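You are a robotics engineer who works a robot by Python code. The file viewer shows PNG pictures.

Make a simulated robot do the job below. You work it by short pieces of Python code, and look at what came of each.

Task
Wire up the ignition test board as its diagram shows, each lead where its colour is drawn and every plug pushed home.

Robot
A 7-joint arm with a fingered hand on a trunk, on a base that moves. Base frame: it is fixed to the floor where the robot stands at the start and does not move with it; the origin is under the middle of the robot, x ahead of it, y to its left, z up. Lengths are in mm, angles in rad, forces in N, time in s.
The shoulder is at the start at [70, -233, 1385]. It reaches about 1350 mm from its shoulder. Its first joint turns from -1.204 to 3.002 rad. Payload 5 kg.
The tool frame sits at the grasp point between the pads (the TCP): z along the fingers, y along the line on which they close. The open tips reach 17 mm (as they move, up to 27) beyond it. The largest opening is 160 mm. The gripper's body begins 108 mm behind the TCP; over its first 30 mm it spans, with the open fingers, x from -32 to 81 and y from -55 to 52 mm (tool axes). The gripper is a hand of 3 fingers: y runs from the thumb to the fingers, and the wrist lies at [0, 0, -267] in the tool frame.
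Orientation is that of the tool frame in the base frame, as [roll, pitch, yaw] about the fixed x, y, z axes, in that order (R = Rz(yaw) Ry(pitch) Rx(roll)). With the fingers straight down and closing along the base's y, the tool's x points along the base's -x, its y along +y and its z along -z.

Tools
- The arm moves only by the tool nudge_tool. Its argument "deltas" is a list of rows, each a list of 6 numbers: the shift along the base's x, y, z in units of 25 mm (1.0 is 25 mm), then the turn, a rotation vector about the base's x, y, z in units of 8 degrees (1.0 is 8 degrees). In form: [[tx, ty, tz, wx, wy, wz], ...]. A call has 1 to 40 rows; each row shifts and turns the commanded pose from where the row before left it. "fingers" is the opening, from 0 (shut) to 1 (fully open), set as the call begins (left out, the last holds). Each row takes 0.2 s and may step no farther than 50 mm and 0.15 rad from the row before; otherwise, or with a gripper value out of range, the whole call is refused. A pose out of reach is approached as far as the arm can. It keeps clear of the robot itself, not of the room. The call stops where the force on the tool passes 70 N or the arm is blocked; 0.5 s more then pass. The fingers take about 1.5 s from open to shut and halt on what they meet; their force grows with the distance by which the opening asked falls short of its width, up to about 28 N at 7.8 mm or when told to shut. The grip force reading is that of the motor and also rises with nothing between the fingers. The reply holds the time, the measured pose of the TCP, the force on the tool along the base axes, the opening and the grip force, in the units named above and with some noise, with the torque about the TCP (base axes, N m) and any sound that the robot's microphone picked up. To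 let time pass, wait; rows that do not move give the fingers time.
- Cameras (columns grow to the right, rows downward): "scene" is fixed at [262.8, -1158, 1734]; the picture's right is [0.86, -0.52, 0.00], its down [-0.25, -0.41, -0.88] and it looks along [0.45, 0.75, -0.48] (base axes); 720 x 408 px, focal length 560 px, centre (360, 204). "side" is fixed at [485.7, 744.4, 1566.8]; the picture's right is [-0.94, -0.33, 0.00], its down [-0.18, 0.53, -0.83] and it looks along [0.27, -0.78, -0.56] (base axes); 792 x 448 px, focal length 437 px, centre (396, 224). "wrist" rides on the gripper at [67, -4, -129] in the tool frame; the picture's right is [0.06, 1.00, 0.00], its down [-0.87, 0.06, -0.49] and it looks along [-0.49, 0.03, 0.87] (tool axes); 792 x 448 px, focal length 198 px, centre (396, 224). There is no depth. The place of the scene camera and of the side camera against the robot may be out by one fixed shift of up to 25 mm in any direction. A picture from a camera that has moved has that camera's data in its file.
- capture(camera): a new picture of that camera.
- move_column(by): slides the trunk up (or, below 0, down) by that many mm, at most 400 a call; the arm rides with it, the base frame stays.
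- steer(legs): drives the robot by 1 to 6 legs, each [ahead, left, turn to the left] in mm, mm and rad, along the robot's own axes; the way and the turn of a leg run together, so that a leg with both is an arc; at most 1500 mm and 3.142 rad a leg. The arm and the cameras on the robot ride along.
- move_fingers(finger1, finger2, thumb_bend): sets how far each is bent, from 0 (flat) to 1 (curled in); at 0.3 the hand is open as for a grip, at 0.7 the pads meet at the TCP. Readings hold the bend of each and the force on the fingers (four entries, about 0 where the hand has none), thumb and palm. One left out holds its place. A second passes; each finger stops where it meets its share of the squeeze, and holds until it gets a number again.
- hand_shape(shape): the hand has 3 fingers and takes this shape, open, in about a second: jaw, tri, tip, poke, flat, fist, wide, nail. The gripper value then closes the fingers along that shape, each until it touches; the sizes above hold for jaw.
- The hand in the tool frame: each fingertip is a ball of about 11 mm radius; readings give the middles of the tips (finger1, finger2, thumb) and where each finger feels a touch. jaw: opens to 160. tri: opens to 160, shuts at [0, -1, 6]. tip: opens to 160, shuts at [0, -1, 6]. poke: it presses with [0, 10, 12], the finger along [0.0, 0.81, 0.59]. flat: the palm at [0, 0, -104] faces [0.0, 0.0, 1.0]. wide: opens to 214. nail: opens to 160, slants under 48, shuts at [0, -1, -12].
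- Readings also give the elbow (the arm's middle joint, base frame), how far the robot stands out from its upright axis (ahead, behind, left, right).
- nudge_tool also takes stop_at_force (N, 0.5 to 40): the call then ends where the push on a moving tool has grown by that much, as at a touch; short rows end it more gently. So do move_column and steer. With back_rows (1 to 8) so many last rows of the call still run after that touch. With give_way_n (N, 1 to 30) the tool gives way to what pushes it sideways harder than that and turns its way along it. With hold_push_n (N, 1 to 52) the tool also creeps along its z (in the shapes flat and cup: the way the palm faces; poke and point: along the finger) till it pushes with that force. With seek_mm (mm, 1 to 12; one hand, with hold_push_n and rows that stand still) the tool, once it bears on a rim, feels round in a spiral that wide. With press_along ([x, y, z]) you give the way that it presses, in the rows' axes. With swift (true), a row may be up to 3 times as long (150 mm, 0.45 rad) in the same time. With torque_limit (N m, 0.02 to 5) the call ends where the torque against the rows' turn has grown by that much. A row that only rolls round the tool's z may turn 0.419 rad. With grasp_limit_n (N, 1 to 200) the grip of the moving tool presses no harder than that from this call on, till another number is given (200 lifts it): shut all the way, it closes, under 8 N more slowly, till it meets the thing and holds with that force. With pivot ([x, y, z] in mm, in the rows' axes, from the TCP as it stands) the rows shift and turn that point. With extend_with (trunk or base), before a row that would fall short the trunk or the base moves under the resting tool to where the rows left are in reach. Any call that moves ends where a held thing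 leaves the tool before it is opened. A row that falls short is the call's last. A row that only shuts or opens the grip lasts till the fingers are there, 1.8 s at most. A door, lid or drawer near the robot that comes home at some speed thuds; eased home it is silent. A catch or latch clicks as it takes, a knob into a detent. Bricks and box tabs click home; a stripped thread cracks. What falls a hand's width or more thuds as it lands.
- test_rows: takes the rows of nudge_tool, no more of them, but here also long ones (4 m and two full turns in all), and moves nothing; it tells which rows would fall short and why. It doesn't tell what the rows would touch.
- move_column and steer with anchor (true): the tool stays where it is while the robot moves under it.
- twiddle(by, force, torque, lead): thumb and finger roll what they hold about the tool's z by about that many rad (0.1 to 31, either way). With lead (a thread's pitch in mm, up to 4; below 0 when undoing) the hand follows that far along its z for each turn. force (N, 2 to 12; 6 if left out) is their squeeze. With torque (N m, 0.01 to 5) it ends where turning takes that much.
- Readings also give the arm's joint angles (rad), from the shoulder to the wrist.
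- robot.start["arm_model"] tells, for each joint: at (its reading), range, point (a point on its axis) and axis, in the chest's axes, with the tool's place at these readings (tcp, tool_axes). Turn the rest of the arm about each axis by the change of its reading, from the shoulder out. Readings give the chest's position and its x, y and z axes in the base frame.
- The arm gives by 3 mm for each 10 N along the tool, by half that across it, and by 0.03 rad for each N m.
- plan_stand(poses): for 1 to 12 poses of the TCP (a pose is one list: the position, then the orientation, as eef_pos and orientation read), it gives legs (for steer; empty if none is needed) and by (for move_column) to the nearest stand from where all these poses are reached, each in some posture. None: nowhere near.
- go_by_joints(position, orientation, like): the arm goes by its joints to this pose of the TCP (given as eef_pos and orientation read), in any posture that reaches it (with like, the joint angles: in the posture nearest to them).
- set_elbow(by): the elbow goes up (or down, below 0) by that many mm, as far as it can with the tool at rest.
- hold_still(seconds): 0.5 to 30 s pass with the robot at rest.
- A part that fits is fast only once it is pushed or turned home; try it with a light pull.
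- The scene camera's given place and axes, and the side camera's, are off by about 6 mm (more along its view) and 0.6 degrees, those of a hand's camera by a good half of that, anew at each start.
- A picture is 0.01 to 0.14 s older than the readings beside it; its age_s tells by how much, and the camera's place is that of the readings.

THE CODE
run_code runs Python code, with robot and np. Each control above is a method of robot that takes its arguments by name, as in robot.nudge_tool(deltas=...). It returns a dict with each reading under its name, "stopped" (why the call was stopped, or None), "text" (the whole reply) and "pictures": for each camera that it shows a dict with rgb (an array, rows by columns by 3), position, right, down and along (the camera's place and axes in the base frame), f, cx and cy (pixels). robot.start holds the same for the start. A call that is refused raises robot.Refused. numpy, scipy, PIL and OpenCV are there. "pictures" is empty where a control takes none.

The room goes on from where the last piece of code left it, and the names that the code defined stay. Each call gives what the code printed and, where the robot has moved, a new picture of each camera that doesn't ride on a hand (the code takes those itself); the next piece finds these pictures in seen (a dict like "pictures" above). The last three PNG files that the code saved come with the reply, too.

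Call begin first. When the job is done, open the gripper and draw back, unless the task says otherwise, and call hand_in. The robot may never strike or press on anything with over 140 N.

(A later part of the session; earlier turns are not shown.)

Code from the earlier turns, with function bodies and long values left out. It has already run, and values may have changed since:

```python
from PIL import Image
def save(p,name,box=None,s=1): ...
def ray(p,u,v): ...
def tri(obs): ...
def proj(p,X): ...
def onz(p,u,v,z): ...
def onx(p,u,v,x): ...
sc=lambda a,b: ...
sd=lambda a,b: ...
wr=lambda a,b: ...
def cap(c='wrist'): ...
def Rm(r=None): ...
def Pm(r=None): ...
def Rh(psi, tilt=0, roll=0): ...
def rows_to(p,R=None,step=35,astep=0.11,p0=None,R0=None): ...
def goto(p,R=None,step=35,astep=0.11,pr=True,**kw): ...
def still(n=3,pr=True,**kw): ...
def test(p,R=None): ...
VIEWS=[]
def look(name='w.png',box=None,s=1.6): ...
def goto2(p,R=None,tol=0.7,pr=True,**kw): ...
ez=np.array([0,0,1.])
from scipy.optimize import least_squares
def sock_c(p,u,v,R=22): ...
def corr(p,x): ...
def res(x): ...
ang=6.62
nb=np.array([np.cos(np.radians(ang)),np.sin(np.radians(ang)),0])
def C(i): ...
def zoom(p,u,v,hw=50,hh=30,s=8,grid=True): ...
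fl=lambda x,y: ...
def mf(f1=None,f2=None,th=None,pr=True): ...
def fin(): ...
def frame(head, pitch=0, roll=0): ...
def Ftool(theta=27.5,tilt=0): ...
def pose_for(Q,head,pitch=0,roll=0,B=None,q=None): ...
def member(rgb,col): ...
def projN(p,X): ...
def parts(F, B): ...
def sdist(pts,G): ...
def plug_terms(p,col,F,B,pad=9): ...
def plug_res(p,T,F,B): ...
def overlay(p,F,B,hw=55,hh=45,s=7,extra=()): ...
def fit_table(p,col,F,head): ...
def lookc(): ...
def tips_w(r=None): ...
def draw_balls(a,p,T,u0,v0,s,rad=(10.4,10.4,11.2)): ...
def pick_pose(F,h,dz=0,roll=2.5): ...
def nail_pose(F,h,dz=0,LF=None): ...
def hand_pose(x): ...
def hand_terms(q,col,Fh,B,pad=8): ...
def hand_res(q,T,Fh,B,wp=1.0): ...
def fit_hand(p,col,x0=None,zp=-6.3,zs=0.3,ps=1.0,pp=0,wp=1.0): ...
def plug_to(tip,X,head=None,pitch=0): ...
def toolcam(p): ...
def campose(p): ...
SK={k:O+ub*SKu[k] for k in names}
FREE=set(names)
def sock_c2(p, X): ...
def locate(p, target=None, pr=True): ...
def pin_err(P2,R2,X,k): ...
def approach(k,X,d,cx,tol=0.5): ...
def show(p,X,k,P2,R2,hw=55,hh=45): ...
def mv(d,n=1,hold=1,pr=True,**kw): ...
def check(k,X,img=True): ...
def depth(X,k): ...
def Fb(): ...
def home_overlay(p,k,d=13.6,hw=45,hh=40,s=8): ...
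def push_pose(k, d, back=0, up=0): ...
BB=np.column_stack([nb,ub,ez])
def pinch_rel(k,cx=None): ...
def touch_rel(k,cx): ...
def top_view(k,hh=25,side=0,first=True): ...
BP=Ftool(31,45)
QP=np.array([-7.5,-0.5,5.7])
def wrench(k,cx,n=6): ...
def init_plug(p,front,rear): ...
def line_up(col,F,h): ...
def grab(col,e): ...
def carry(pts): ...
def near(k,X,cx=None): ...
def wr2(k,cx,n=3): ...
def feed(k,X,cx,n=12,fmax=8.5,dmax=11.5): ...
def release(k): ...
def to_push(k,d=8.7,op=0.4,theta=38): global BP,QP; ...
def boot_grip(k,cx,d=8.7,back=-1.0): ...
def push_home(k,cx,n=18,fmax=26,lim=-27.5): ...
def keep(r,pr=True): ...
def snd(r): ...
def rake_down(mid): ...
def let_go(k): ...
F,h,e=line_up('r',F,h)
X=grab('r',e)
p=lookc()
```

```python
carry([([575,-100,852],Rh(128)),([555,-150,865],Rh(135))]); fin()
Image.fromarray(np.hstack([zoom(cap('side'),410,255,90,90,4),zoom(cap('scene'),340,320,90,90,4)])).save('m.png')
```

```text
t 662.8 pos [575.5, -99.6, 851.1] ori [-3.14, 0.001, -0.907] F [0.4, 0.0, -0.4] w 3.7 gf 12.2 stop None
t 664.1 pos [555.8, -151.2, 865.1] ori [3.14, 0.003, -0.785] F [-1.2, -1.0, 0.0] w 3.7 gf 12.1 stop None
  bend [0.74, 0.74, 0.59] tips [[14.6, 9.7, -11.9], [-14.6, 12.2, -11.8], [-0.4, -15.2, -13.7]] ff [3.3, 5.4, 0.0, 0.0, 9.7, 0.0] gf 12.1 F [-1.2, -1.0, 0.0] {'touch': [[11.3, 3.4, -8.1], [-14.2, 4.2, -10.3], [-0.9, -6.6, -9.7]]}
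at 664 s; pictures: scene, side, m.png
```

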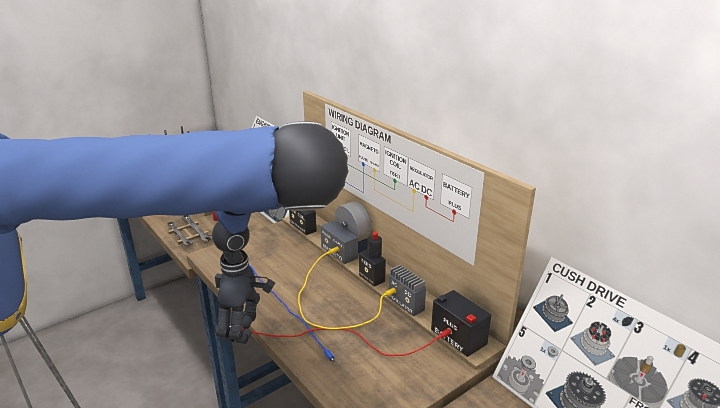

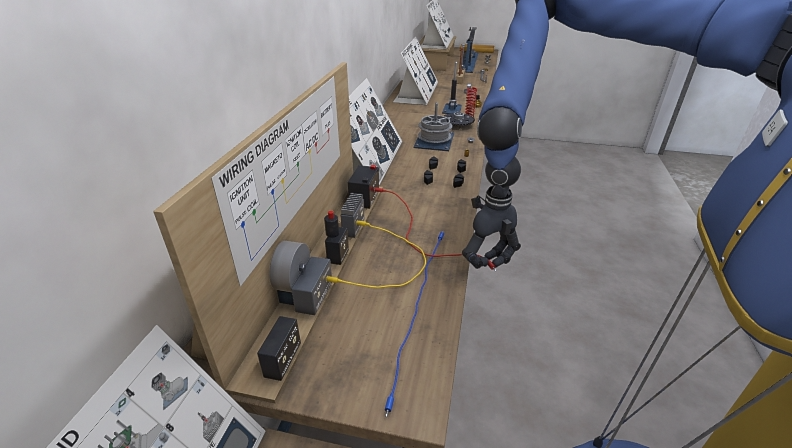

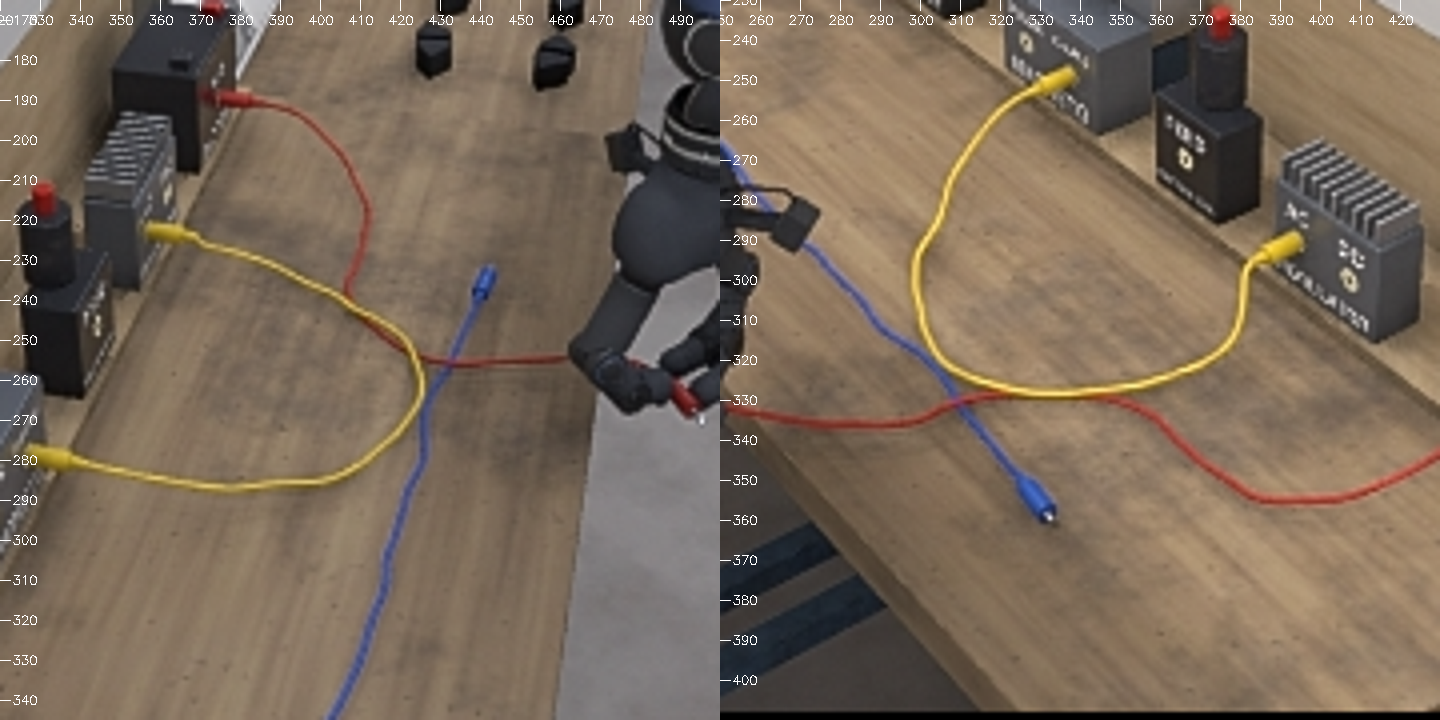

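```python
carry([([515,-225,905],Rh(140))])
ims=[zoom(cap('side'),420,245,100,90,4)]
carry([([580,-250,935],Rh(105)),([690,-260,925],Rh(60))]); fin()
ims.append(zoom(cap('side'),420,245,100,90,4))
Image.fromarray(np.hstack(ims)).save('m.png')
```

```text
t 666.0 pos [516.5, -224.0, 906.0] ori [3.138, 0.0, -0.695] F [0.7, -0.2, -0.5] w 3.7 gf 12.2 stop None
t 668.3 pos [578.2, -249.6, 932.3] ori [-3.138, -0.004, -1.311] F [0.1, 0.3, 0.1] w 3.7 gf 11.8 stop None
t 671.2 pos [689.1, -261.5, 926.4] ori [3.141, 0.002, -2.097] F [0.7, -0.8, 0.3] w 3.7 gf 11.4 stop None
  bend [0.74, 0.74, 0.59] tips [[14.6, 9.7, -11.9], [-14.6, 12.2, -11.8], [-0.4, -15.2, -13.7]] ff [3.0, 5.3, 0.0, 0.0, 9.5, 0.1] gf 11.4 F [0.7, -0.8, 0.3] {'touch': [[11.6, 3.2, -8.2], [-14.1, 4.0, -10.4], [-0.2, -6.8, -10.7]]}
at 671 s; pictures: scene, side, m.png
```

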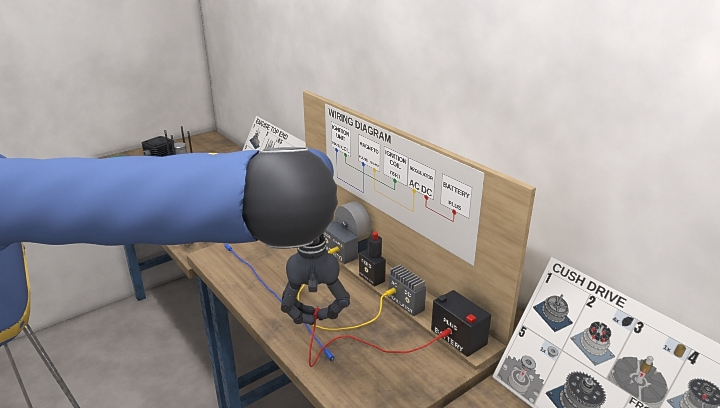

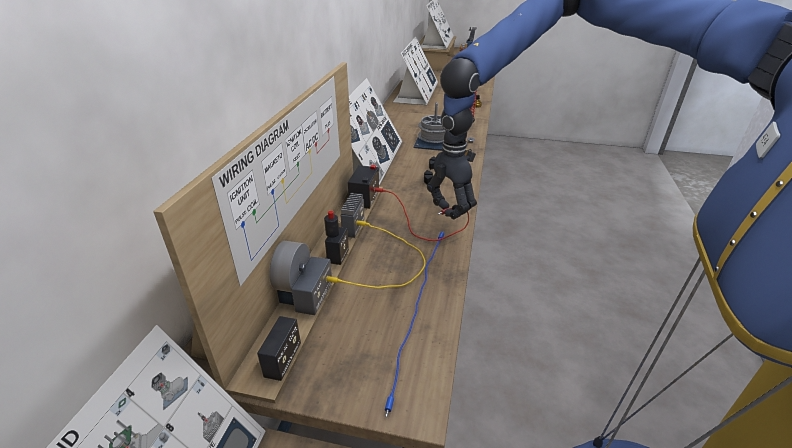

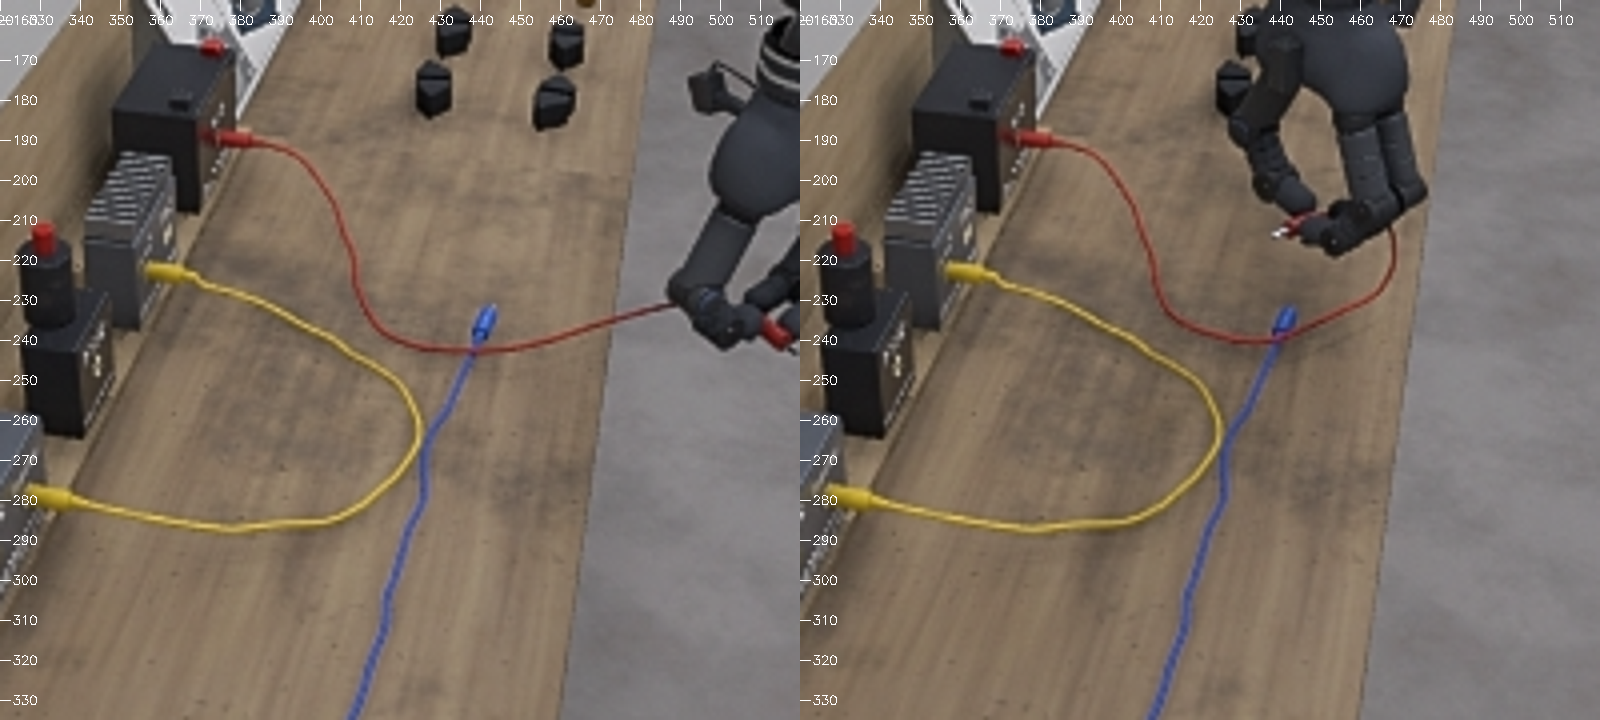

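```python
ROLL=20
def plug_to(tip,X,head=None,pitch=0):
    Fh,B=hand_pose(X); R=frame(ang if head is None else head,pitch,ROLL)@B.T
    return np.array(tip)-R@(Fh+B[:,0]*13.6),R
carry([([770,-265,912],Rh(32)),plug_to(SK['DC']-nb*60+ez*20,X)]); fin()
p=lookc(); X2,q=fit_hand(p,'r',X)
Image.fromarray(overlay(q,*hand_pose(X))).save('m.png'); save(p,'w.png',None,1.6)
```

```text
t 673.1 pos [771.6, -263.5, 910.6] ori [3.139, -0.006, -2.584] F [0.3, 0.8, 0.4] w 3.7 gf 12.1 stop None
t 675.3 pos [849.1, -262.1, 883.9] ori [2.798, 0.032, -2.941] F [-1.0, 0.6, -0.3] w 3.5 gf 12.1 stop None
  bend [0.74, 0.74, 0.59] tips [[14.6, 9.7, -11.9], [-14.6, 12.2, -11.8], [-0.4, -15.2, -13.7]] ff [3.0, 5.0, 0.0, 0.0, 9.4, 0.0] gf 12.1 F [-1.0, 0.6, -0.3] {'touch': [[11.8, 2.9, -8.2], [-14.9, 3.8, -9.5], [-0.4, -6.8, -10.7]]}
view 92
in hand [-23.43  -2.94  -6.02  -5.73  -0.71] tip [-36.96  -4.29  -5.85] cost 41.4
at 675 s; pictures: scene, side, m.png, w.png
```

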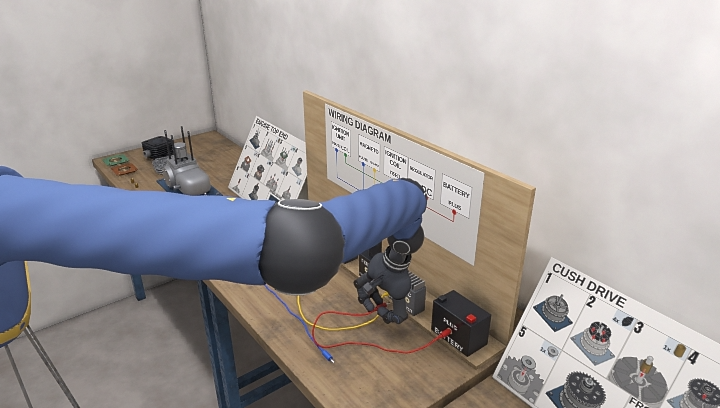

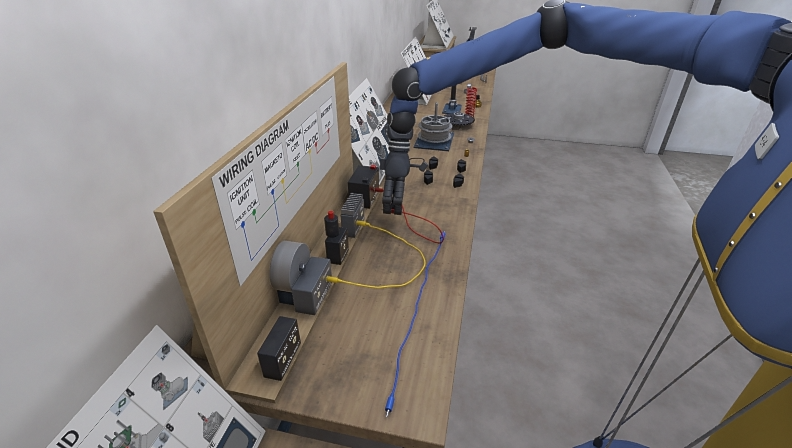

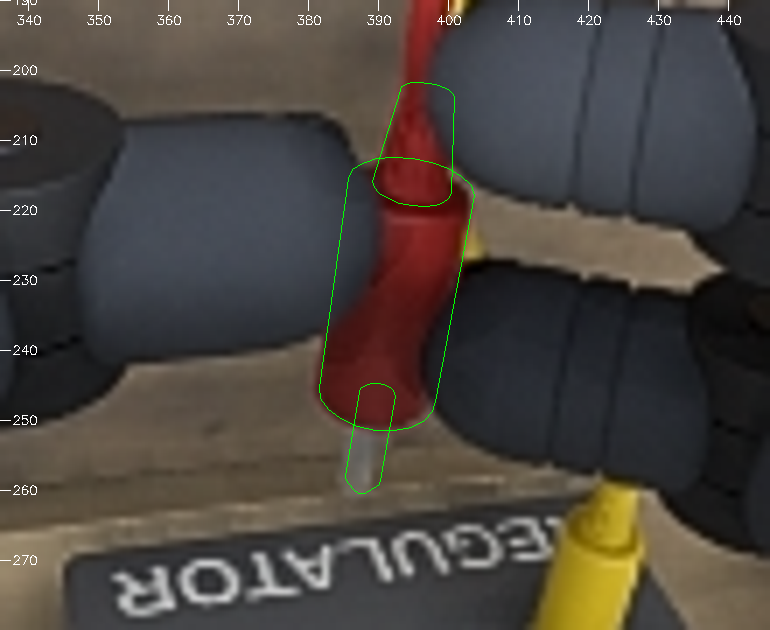

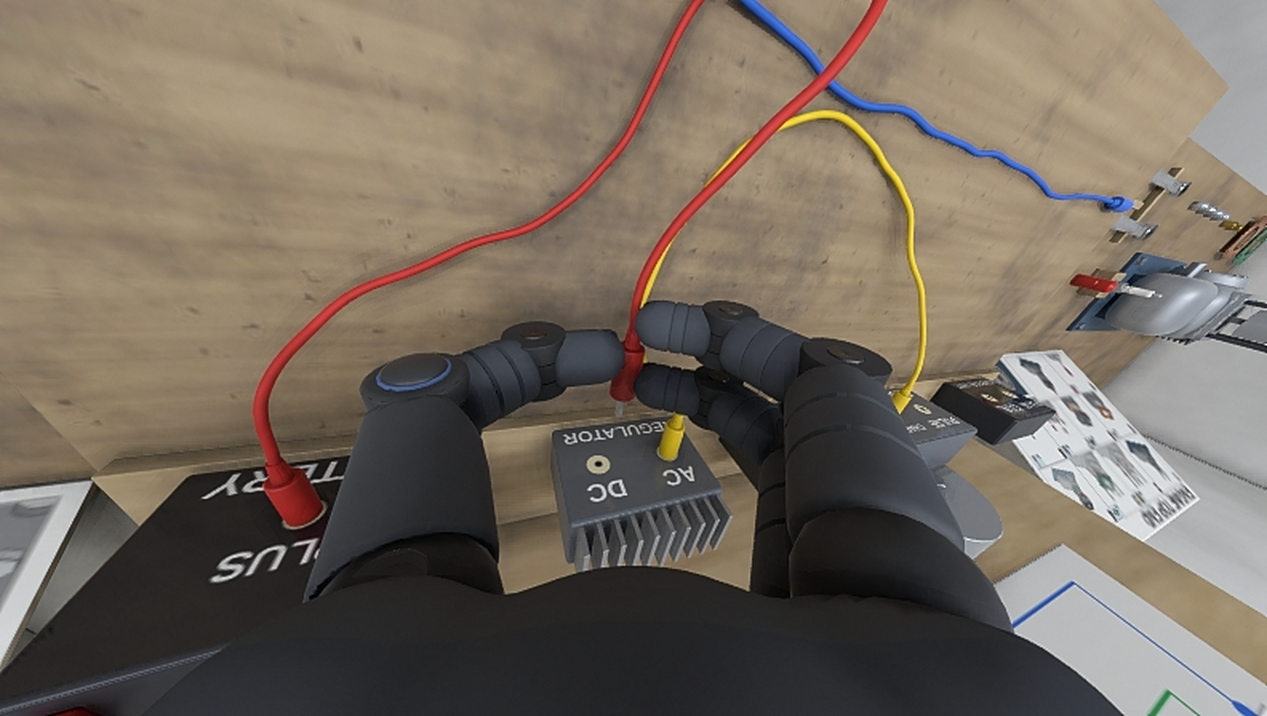

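```python
X[1]-=0.2; X[3]=-5.3
e,cx=near('DC',X)
```

```text
t 681.1 pos [879.9, -258.0, 864.6] ori [2.793, 0.027, -2.939] F [0.1, 0.3, -0.5] w 3.2 gf 8.5 stop None
view 93
  seen {'DC': [0.0, 0.0]} corr [0.01 0.55 0.34] [-0.   -0.01  0.01]
  pin vs DC (in,left,up) [-29.82  -1.02   0.37] yaw -0.1 pitch 0.1
t 684.1 pos [899.0, -257.2, 862.3] ori [2.789, 0.032, -2.94] F [-0.3, -0.6, -0.2] w 3.2 gf 8.0 stop None
view 94
  seen {'mgP': [-0.0, 0.1], 'DC': [0.0, -0.0]} corr [-0.14  0.82 -0.87] [ 0.01  0.02 -0.18]
  pin vs DC (in,left,up) [-10.09  -1.49  -1.52] yaw -0.1 pitch 0.1
t 685.7 pos [904.4, -255.5, 863.7] ori [2.789, 0.032, -2.94] F [-0.2, 0.3, 0.6] w 3.2 gf 8.3 stop None
view 95
  seen {'DC': [0.0, -0.0]} corr [-0.4   0.39 -0.14] [-0.    0.    0.01]
  pin vs DC (in,left,up) [-5.51  0.29  0.16] yaw -0.0 pitch 0.1
at 686 s; pictures: scene, side, m.png
```

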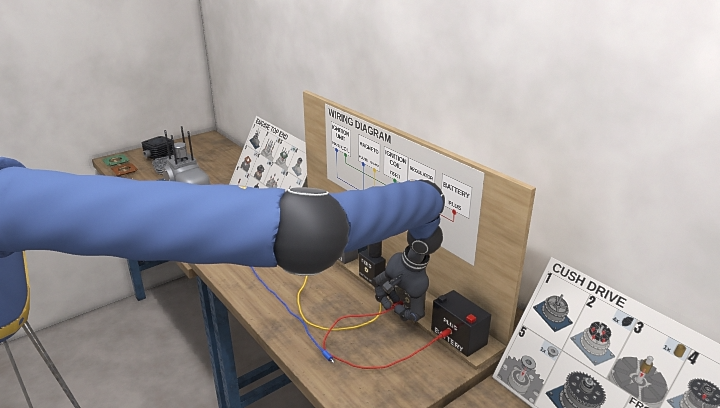

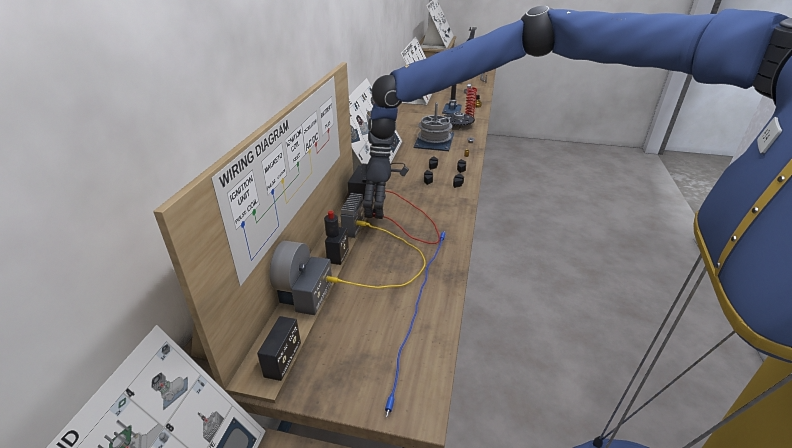

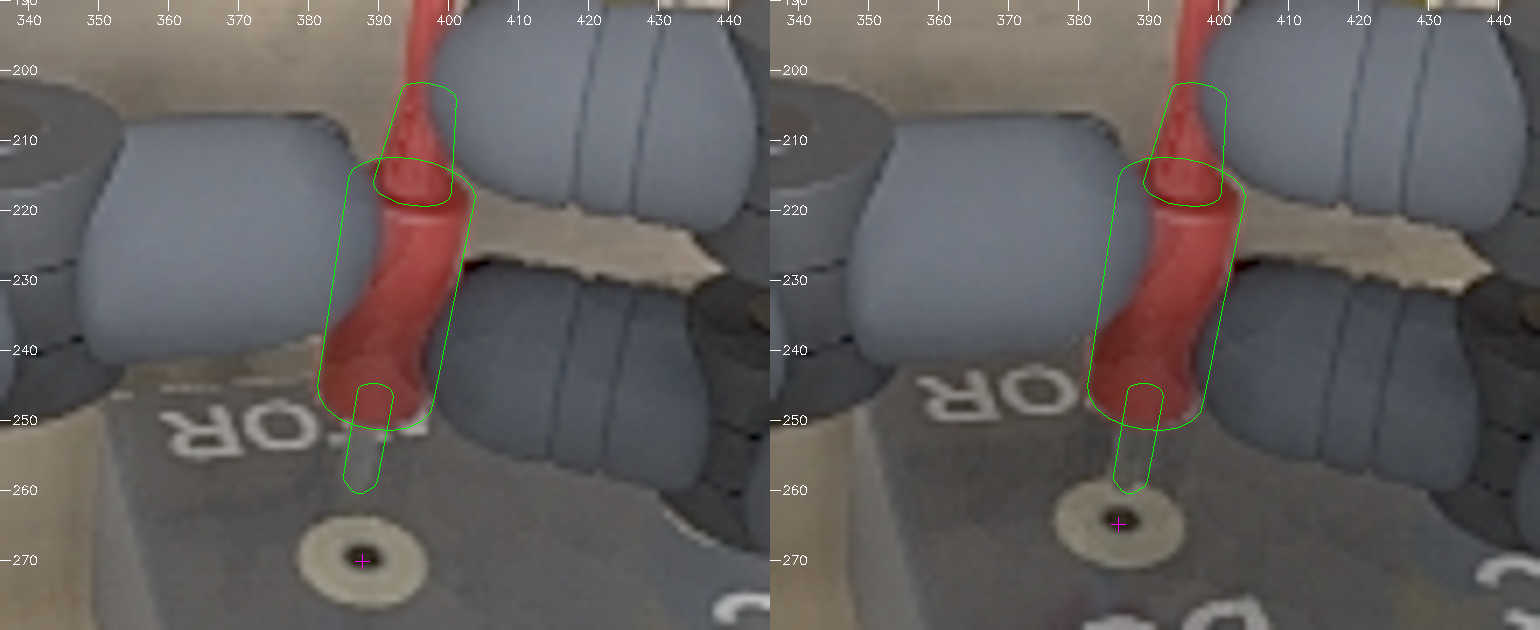

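```python
mv([4,-0.2,-0.2],2,0,pr=False)
e=feed('DC',X,cx,fmax=7)
```

```text
d [-1.57 -1.32 -0.08] F [-0.02 -0.05  0.16] M [-19.19  15.09 -11.19] [2.3, 3.9, 0.0, 0.0, 7.6, 0.0] [-14.0, 3.8, -8.9]
  d [ 0.33 -0.53 -0.78] F [-0.26  0.85  0.17] M [  8.76 -25.83 -27.2 ] [2.1, 4.9, 0.0, 0.1, 7.4, 0.0] [-14.1, 3.9, -9.0]
  d [ 2.08 -0.23  1.12] F [-1.85  0.6   0.09] M [ -9.6  -10.34  -9.5 ] [3.2, 5.6, 0.1, 0.0, 10.0, 0.0] [-14.7, 3.4, -8.2]
  d [ 2.48 -0.14  1.16] F [-3.37  0.84  0.44] M [  1.61   1.28 -20.18] [3.0, 6.2, 0.0, 0.0, 9.9, 0.1] [-15.3, 4.5, -9.1]
  d [ 4.   -0.11  0.02] F [-4.45  0.63  0.17] M [-6.4  -1.06 14.26] [3.3, 5.8, 0.0, 0.1, 9.9, 0.0] [-14.5, 3.8, -9.3]
  d [ 6.59 -1.22 -1.84] F [-3.97  0.56  0.74] M [-8.13 -5.74 -4.31] [3.4, 6.0, 0.0, 0.0, 10.0, 0.1] [-14.7, 4.2, -9.4]
  d [ 6.99 -1.27 -1.58] F [-6.44  0.59  0.28] M [10.11 15.01  1.6 ] [3.9, 5.8, 0.0, 0.0, 10.1, 0.1] [-14.2, 4.1, -7.7]
  d [7.09 1.3  0.12] F [-8.77  0.09  0.56] M [-14.07   8.18  26.34] [4.3, 5.4, 0.0, 0.1, 10.1, 0.0] [-14.9, 3.6, -7.5]
view 96
  seen {} corr [0. 0. 0.] [0. 0. 0.]
  pin vs DC (in,left,up) [7.44 0.11 0.12] yaw 0.1 pitch 0.1
at 702 s; pictures: scene, side, m.png
```

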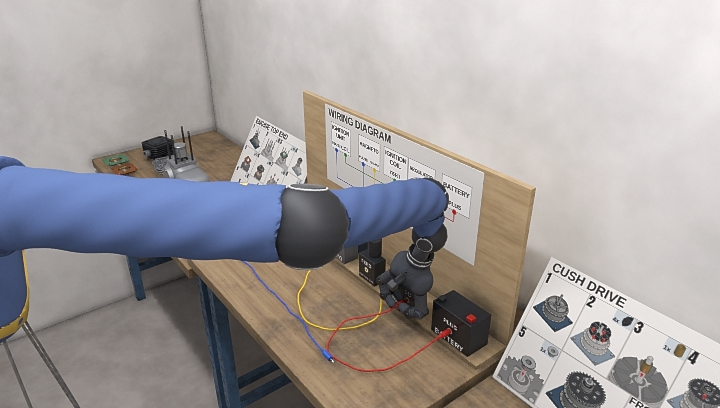

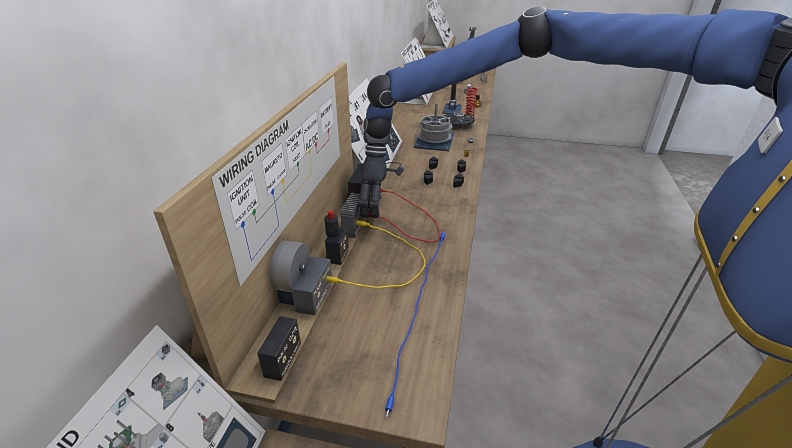

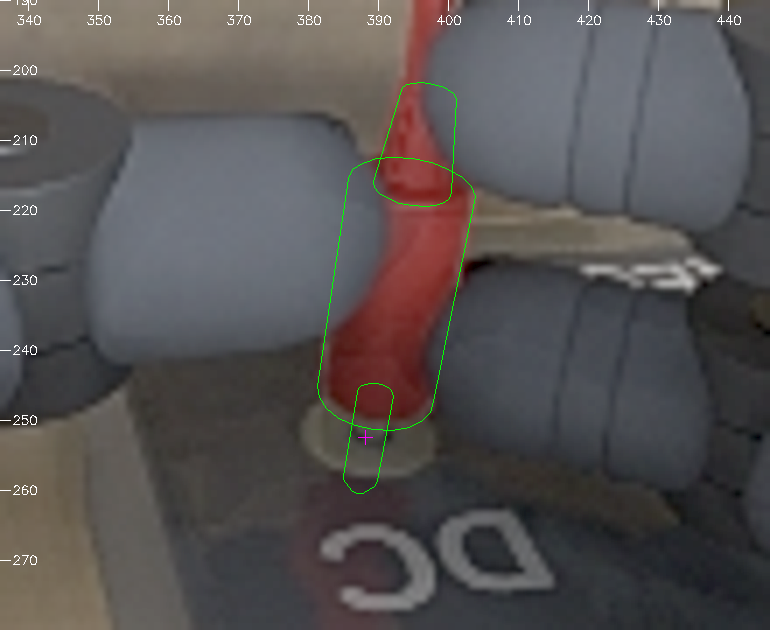

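```python
FREE.discard('DC')
PR=15
def push_pose(k,d,back=0,up=0):
    upv=frame(ang,0,PR)[:,2]
    Q=SK[k]+nb*(d-13.6-34-back)+upv*up
    return pose_for(Q,ang,0,PR,BP,QP)
a=release('DC')
cx=to_push('DC',op=0.32)
Image.fromarray(a).save('m.png')
```

```text
t 702.5 pos [916.4, -252.2, 863.9] ori [2.789, 0.032, -2.94] F [0.3, 0.2, -0.1] w 1.7 gf 8.6 stop None
[-0.4  -0.72  0.05]
t 704.3 pos [916.9, -252.9, 863.9] ori [2.789, 0.032, -2.94] F [-0.2, 0.4, -0.1] w 30.3 gf 0.2 stop None
[-0.08  0.05 -0.04]
t 705.3 pos [908.3, -253.6, 862.7] ori [2.789, 0.032, -2.94] F [0.7, -0.8, 0.0] w 30.3 gf 0.0 stop None
  bend [0.67, 0.67, 0.52] tips [[14.6, 26.4, -12.5], [-14.8, 27.1, -11.2], [0.2, -28.1, -13.1]] ff [0.1, 0.0, 0.1, 0.0, 0.0, 0.1] gf 0.0 F [0.17, 0.22, -0.11] {}
view 97
t 706.4 pos [899.1, -254.9, 909.5] ori [2.789, 0.033, -2.94] F [0.3, -0.7, -0.4] w 30.3 gf 0.0 stop None
t 714.5 pos [895.6, -273.8, 911.0] ori [-2.833, 0.777, -2.346] F [0.8, 0.6, 0.0] w 50.7 gf 0.1 stop None
view 98
  seen {} corr [0. 0. 0.] [0. 0. 0.]
[[-71.77  11.52  18.63]
 [-55.28  23.99  39.69]
 [-33.35 -47.94  46.53]]
at 715 s; pictures: scene, side, w.png, m.png
```

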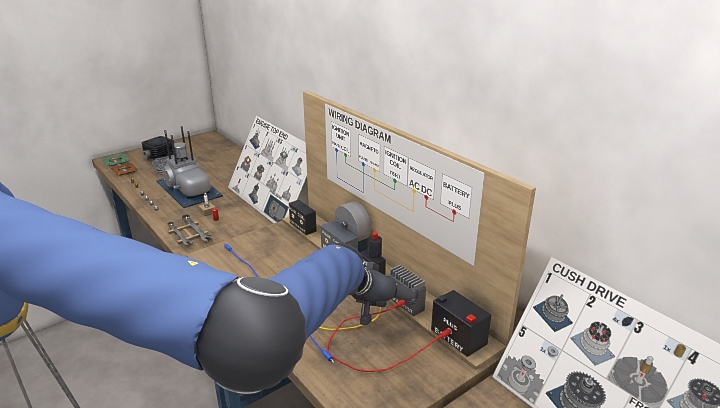

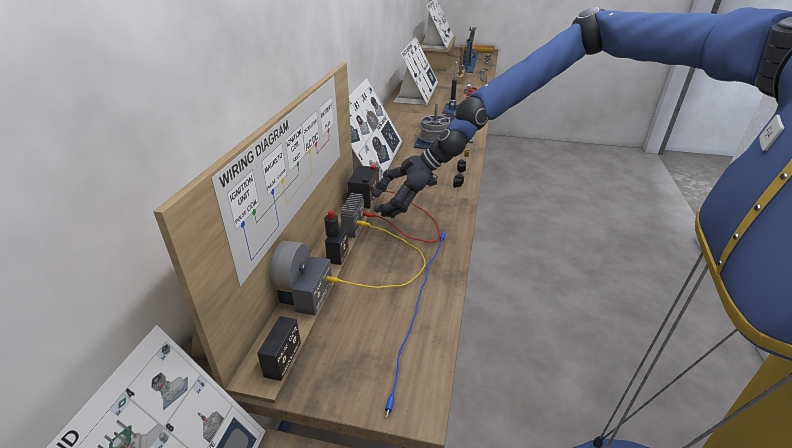

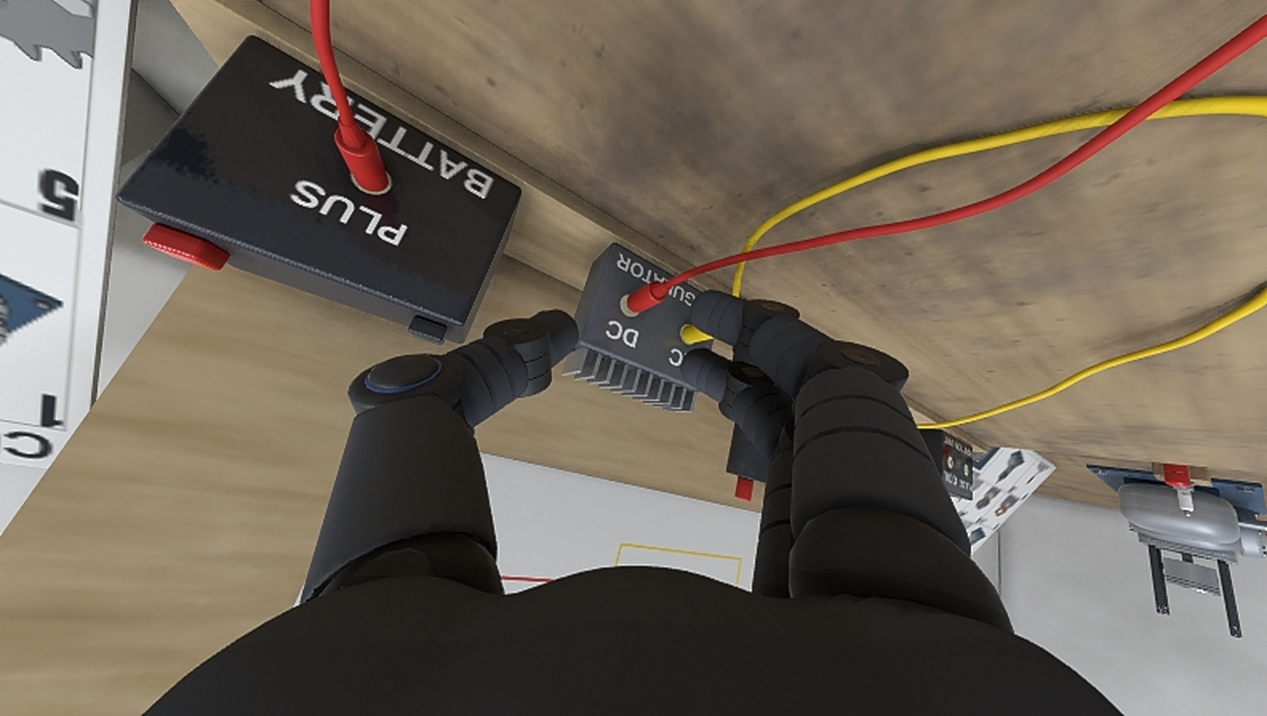

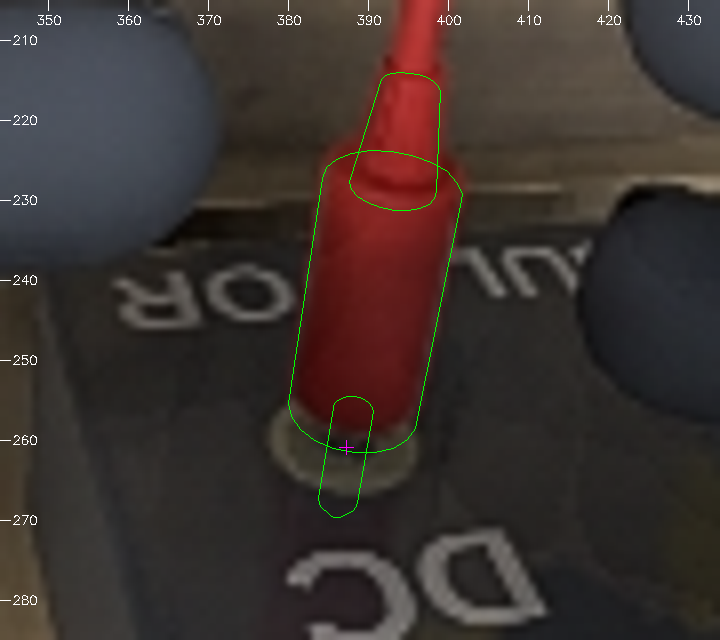

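```python
def locate_plug(p,k,col,d):
    Fw=SK[k]+nb*(d-13.6);B=frame(ang); T=plug_terms(p,col,Fw,B)
    def f(x): return np.r_[plug_res(p,T,Fw-x,B),x/1.5]
    def jac(x): return np.column_stack([(f(x+e)-f(x-e))/0.2 for e in np.eye(3)*.1])
    s=least_squares(f,np.zeros(3),jac=jac,method='lm'); print('  plug corr',s.x@BB,round(s.cost,1))
    return np.r_[s.x,0,0,0]
def boot_align(k,col,cx,d,back=0.3):
    p_,R_=push_pose(k,d,back,0.3); goto2(p_-cx[:3],R_,tol=0.8,step=10); still(2,False)
    for i in range(2):
        p=lookc(); cx=locate_plug(p,k,col,d); P,R=campose(p); e=(P+cx[:3]+R@QP-SK[k])@BB; print('pinch',e,Fb())
        e[0]-=d-13.6-34-back
        if np.abs(e).max()<1.0 or i==1: break
        mv(-e*0.8,1,2,pr=False)
    fin(); a=overlay(p,SK[k]+nb*(d-13.6)-cx[:3],frame(ang),80,60,6)
    Image.fromarray((255*(a/255.)**0.7).astype(np.uint8)).save('m.png'); return cx
cx=boot_align('DC','r',np.zeros(6),7.5)
```

```text
t 716.5 pos [898.5, -262.8, 867.8] ori [-2.836, 0.775, -2.348] F [0.0, -0.2, 0.4] w 50.7 gf 0.1 stop None
view 99
  plug corr [-0.25  0.76  1.25] 2.4
pinch [-39.26  -0.88   0.71] [0.44 0.07 0.09]
view 100
  plug corr [-0.42  0.51  0.33] 1.9
pinch [-40.7    0.05   0.33] [-0.18 -0.23  0.59]
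  bend [0.57, 0.57, 0.57] tips [[14.6, 36.6, 7.3], [-14.9, 35.8, 7.0], [0.4, -38.1, 4.7]] ff [0.0, 0.0, 0.0, 0.0, 0.0, 0.0] gf 0.0 F [-0.15, -0.25, 0.59] {}
at 718 s; pictures: scene, side, m.png
```

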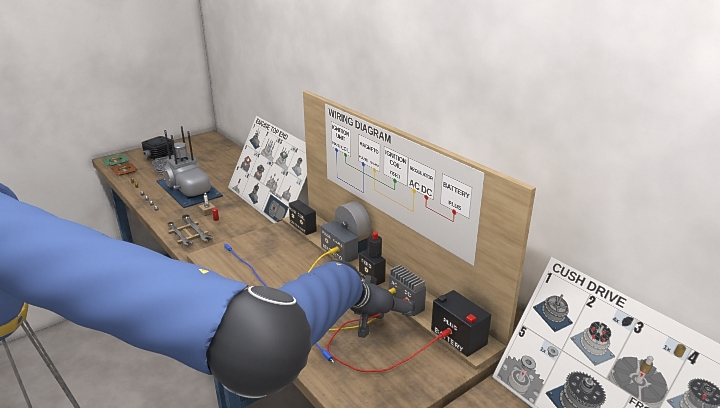

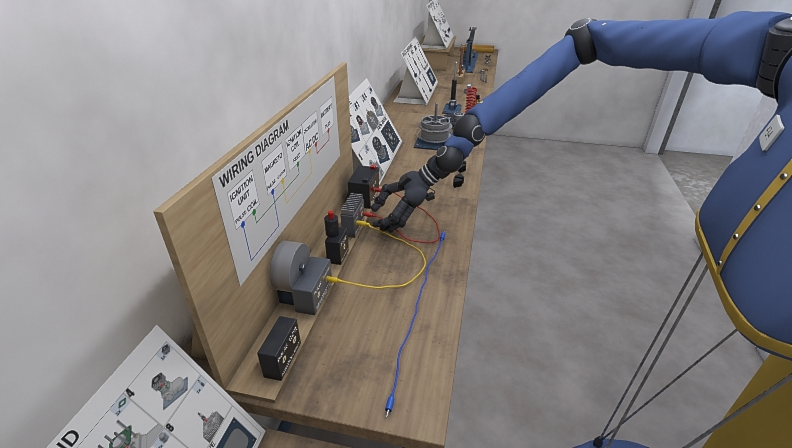

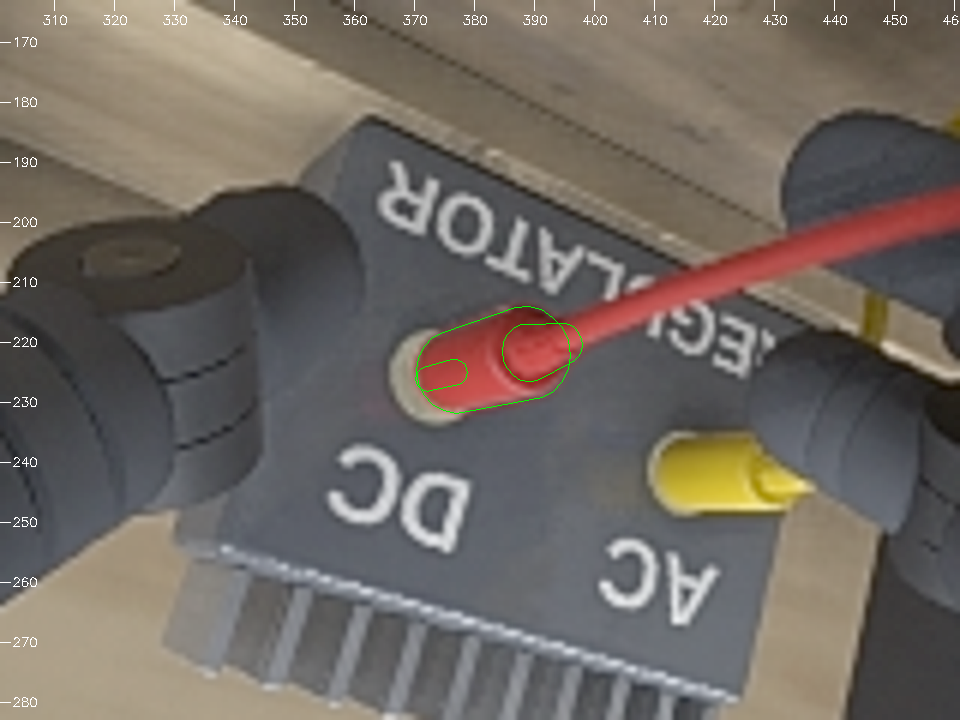

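```python
def boot_close(k,cx):
    r=still(6,False,fingers=0,grasp_limit_n=10); print(Fb(),r['finger forces'],touch_rel(k,cx))
    r=still(5,False,fingers=0,grasp_limit_n=200); print(Fb(),r['finger forces'],touch_rel(k,cx))
    return r['finger forces'][1]>2 and r['finger forces'][4]>2 and np.linalg.norm(Fb()[1:])<3
if boot_close('DC',cx): push_home('DC',cx,n=22,fmax=21)
```

```text
[ 0.05 -0.04  0.14] [0.0, 5.8, 0.0, 0.0, 5.4, 0.0] [None, [-40.0, 2.7, 0.6], [-42.7, -3.5, -2.0]]
[ 1.76 -0.51  0.77] [0.0, 14.2, 0.1, 0.0, 17.1, 0.0] [None, [-39.4, 5.2, 1.4], [-45.5, -3.7, -3.0]]
  pinch [-41.64   0.44   1.13] F [ 2.75 -0.18  0.91] M [16.75 18.78] 14.5 17.1 27.8 [[-40.0, 5.3, 1.7], [-44.9, -3.6, -2.2]]
  pinch [-41.2    0.68   0.73] F [-0.24  0.02  1.21] M [18.58 23.32] 15.8 18.5 27.9 [[-38.6, 5.4, 1.1], [-44.1, -3.5, -2.0]]
  pinch [-40.21  -0.21   0.7 ] F [-2.75  0.32  0.82] M [10.42 47.72] 16.6 19.3 27.9 [[-38.0, 5.0, 0.7], [-42.6, -4.3, -1.7]]
  pinch [-39.86   0.15   0.3 ] F [-4.9  -0.59  1.97] M [44.37 59.5 ] 17.1 20.7 27.9 [[-39.7, 4.9, 0.7], [-42.4, -4.1, -1.9]]
  pinch [-39.06   0.16   0.7 ] F [-7.65  0.37  1.25] M [33.67 52.72] 18.8 21.7 28.3 [[-38.4, 4.8, 1.6], [-42.6, -3.7, -2.1]]
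  pinch [-39.44   0.43   1.1 ] F [-9.94  0.95  1.04] M [-9.54 53.17] 19.4 21.2 28.0 [[-37.7, 6.1, 0.8], [-43.4, -2.7, -2.5]]
  pinch [-39.02   0.69   0.6 ] F [-12.43   0.07   1.73] M [55.68 84.42] 19.8 22.2 27.7 [[-37.2, 6.1, -0.1], [-43.8, -2.8, -3.3]]
  pinch [-37.62   0.64   0.  ] F [-14.66   1.04   2.09] M [52.81 76.33] 21.6 23.3 28.3 [[-38.0, 6.9, -0.2], [-41.5, -2.3, -4.8]]
  pinch [-37.52  -1.07   0.37] F [-16.09   1.59   1.68] M [35.29 83.49] 22.7 22.8 28.1 [[-36.4, 6.2, 0.8], [-41.1, -5.2, -3.3]]
  pinch [-36.75  -1.23   0.37] F [-18.46   2.05   2.22] M [42.69 78.31] 23.9 23.3 28.0 [[-35.2, 6.5, 0.3], [-42.1, -4.9, -3.1]]
  ** t 736.2 heard: snap
  pinch [-32.5   -2.85   1.08] F [-12.1    2.53   1.27] M [14.12 32.03] 22.4 22.2 27.9 [[-31.4, 4.0, 0.9], [-37.5, -6.1, -2.9]]
  pinch [-32.3   -2.87   1.08] F [-14.27   1.86   1.99] M [ 31.1  104.26] 23.5 22.8 28.3 [[-30.0, 4.1, 1.4], [-38.0, -6.4, -3.1]]
  pinch [-32.71  -3.6    1.96] F [-18.16   3.07   1.92] M [18.91 42.59] 25.1 22.0 28.4 [[-29.9, 4.6, 2.6], [-38.6, -7.2, -1.6]]
  pinch [-32.5   -3.52   1.86] F [-20.65   2.46   2.56] M [19.5  95.66] 26.2 22.4 28.0 [[-29.5, 4.6, 2.3], [-37.8, -7.6, -2.2]]
  pinch [-30.59  -5.24   2.36] F [-23.75   3.68   3.46] M [16.25 47.67] 28.2 22.3 27.9 [[-28.1, 4.3, 2.9], [-36.0, -9.0, -1.8]]
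at 743 s; pictures: scene, side
```

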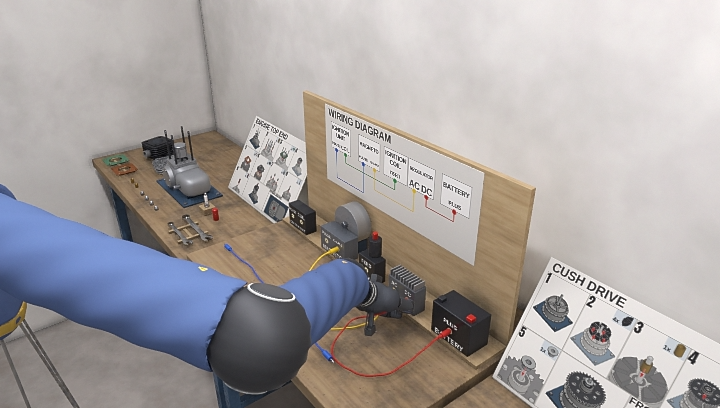

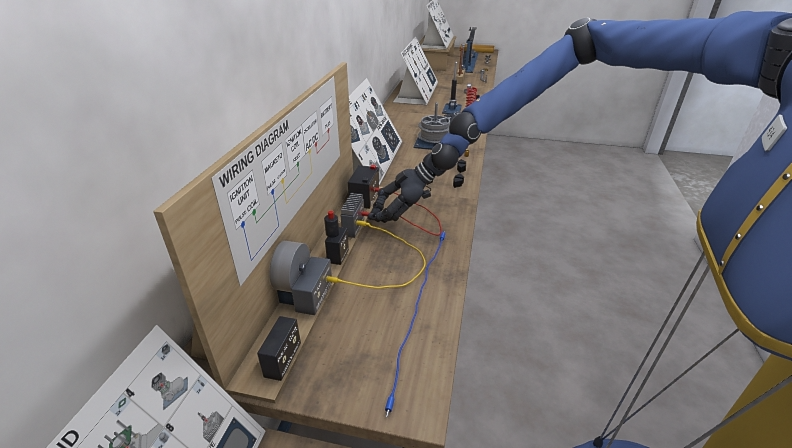

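```python
def let_go(k,op=0.45):
    f=Fb(); mv([max(-8,f[0]/3.0),np.clip(f[1]*0.6,-2.5,2.5),0],3,2); print(Fb())
    r=still(4,False,fingers=0.15); print(Fb())
    mv([-9,0,0],2,0,pr=False)
    r=still(4,False,fingers=op); print(Fb()); fin()
    p=lookc(); a=home_overlay(p,k,13.6,90,70,4)
    r=mv([-8,3,22],4,0,stop_at_force=4); p=lookc(); b=home_overlay(p,k,13.6,90,70,4)
    r=mv([-25,0,35],5,1,stop_at_force=4)
    p=lookc(); save(p,'w.png',None,1.6)
    Image.fromarray(np.hstack([a,b])).save('m.png')
let_go('DC',0.34)
```

```text
t 743.7 pos [907.9, -265.0, 869.6] ori [-2.842, 0.773, -2.342] F [-7.4, 0.2, 2.6] w 0.0 gf 28.2 stop None
[-8.44  0.69  2.32]
[0.79 0.24 0.02]
[-0.06  0.01 -0.1 ]
  bend [0.56, 0.57, 0.56] tips [[15.6, 37.7, 5.5], [-15.0, 37.1, 6.6], [-0.3, -38.6, 5.0]] ff [0.1, 0.1, 0.0, 0.1, 0.0, 0.0] gf 0.1 F [-0.06, 0.0, -0.1] {}
view 101
t 749.8 pos [892.9, -264.8, 892.1] ori [-2.845, 0.766, -2.349] F [-0.2, 0.3, -0.8] w 54.1 gf 0.0 stop None
view 102
t 751.9 pos [867.0, -267.4, 926.5] ori [-2.843, 0.766, -2.349] F [0.2, -0.4, 0.8] w 53.9 gf 0.1 stop None
view 103
at 752 s; pictures: scene, side, w.png, m.png
```

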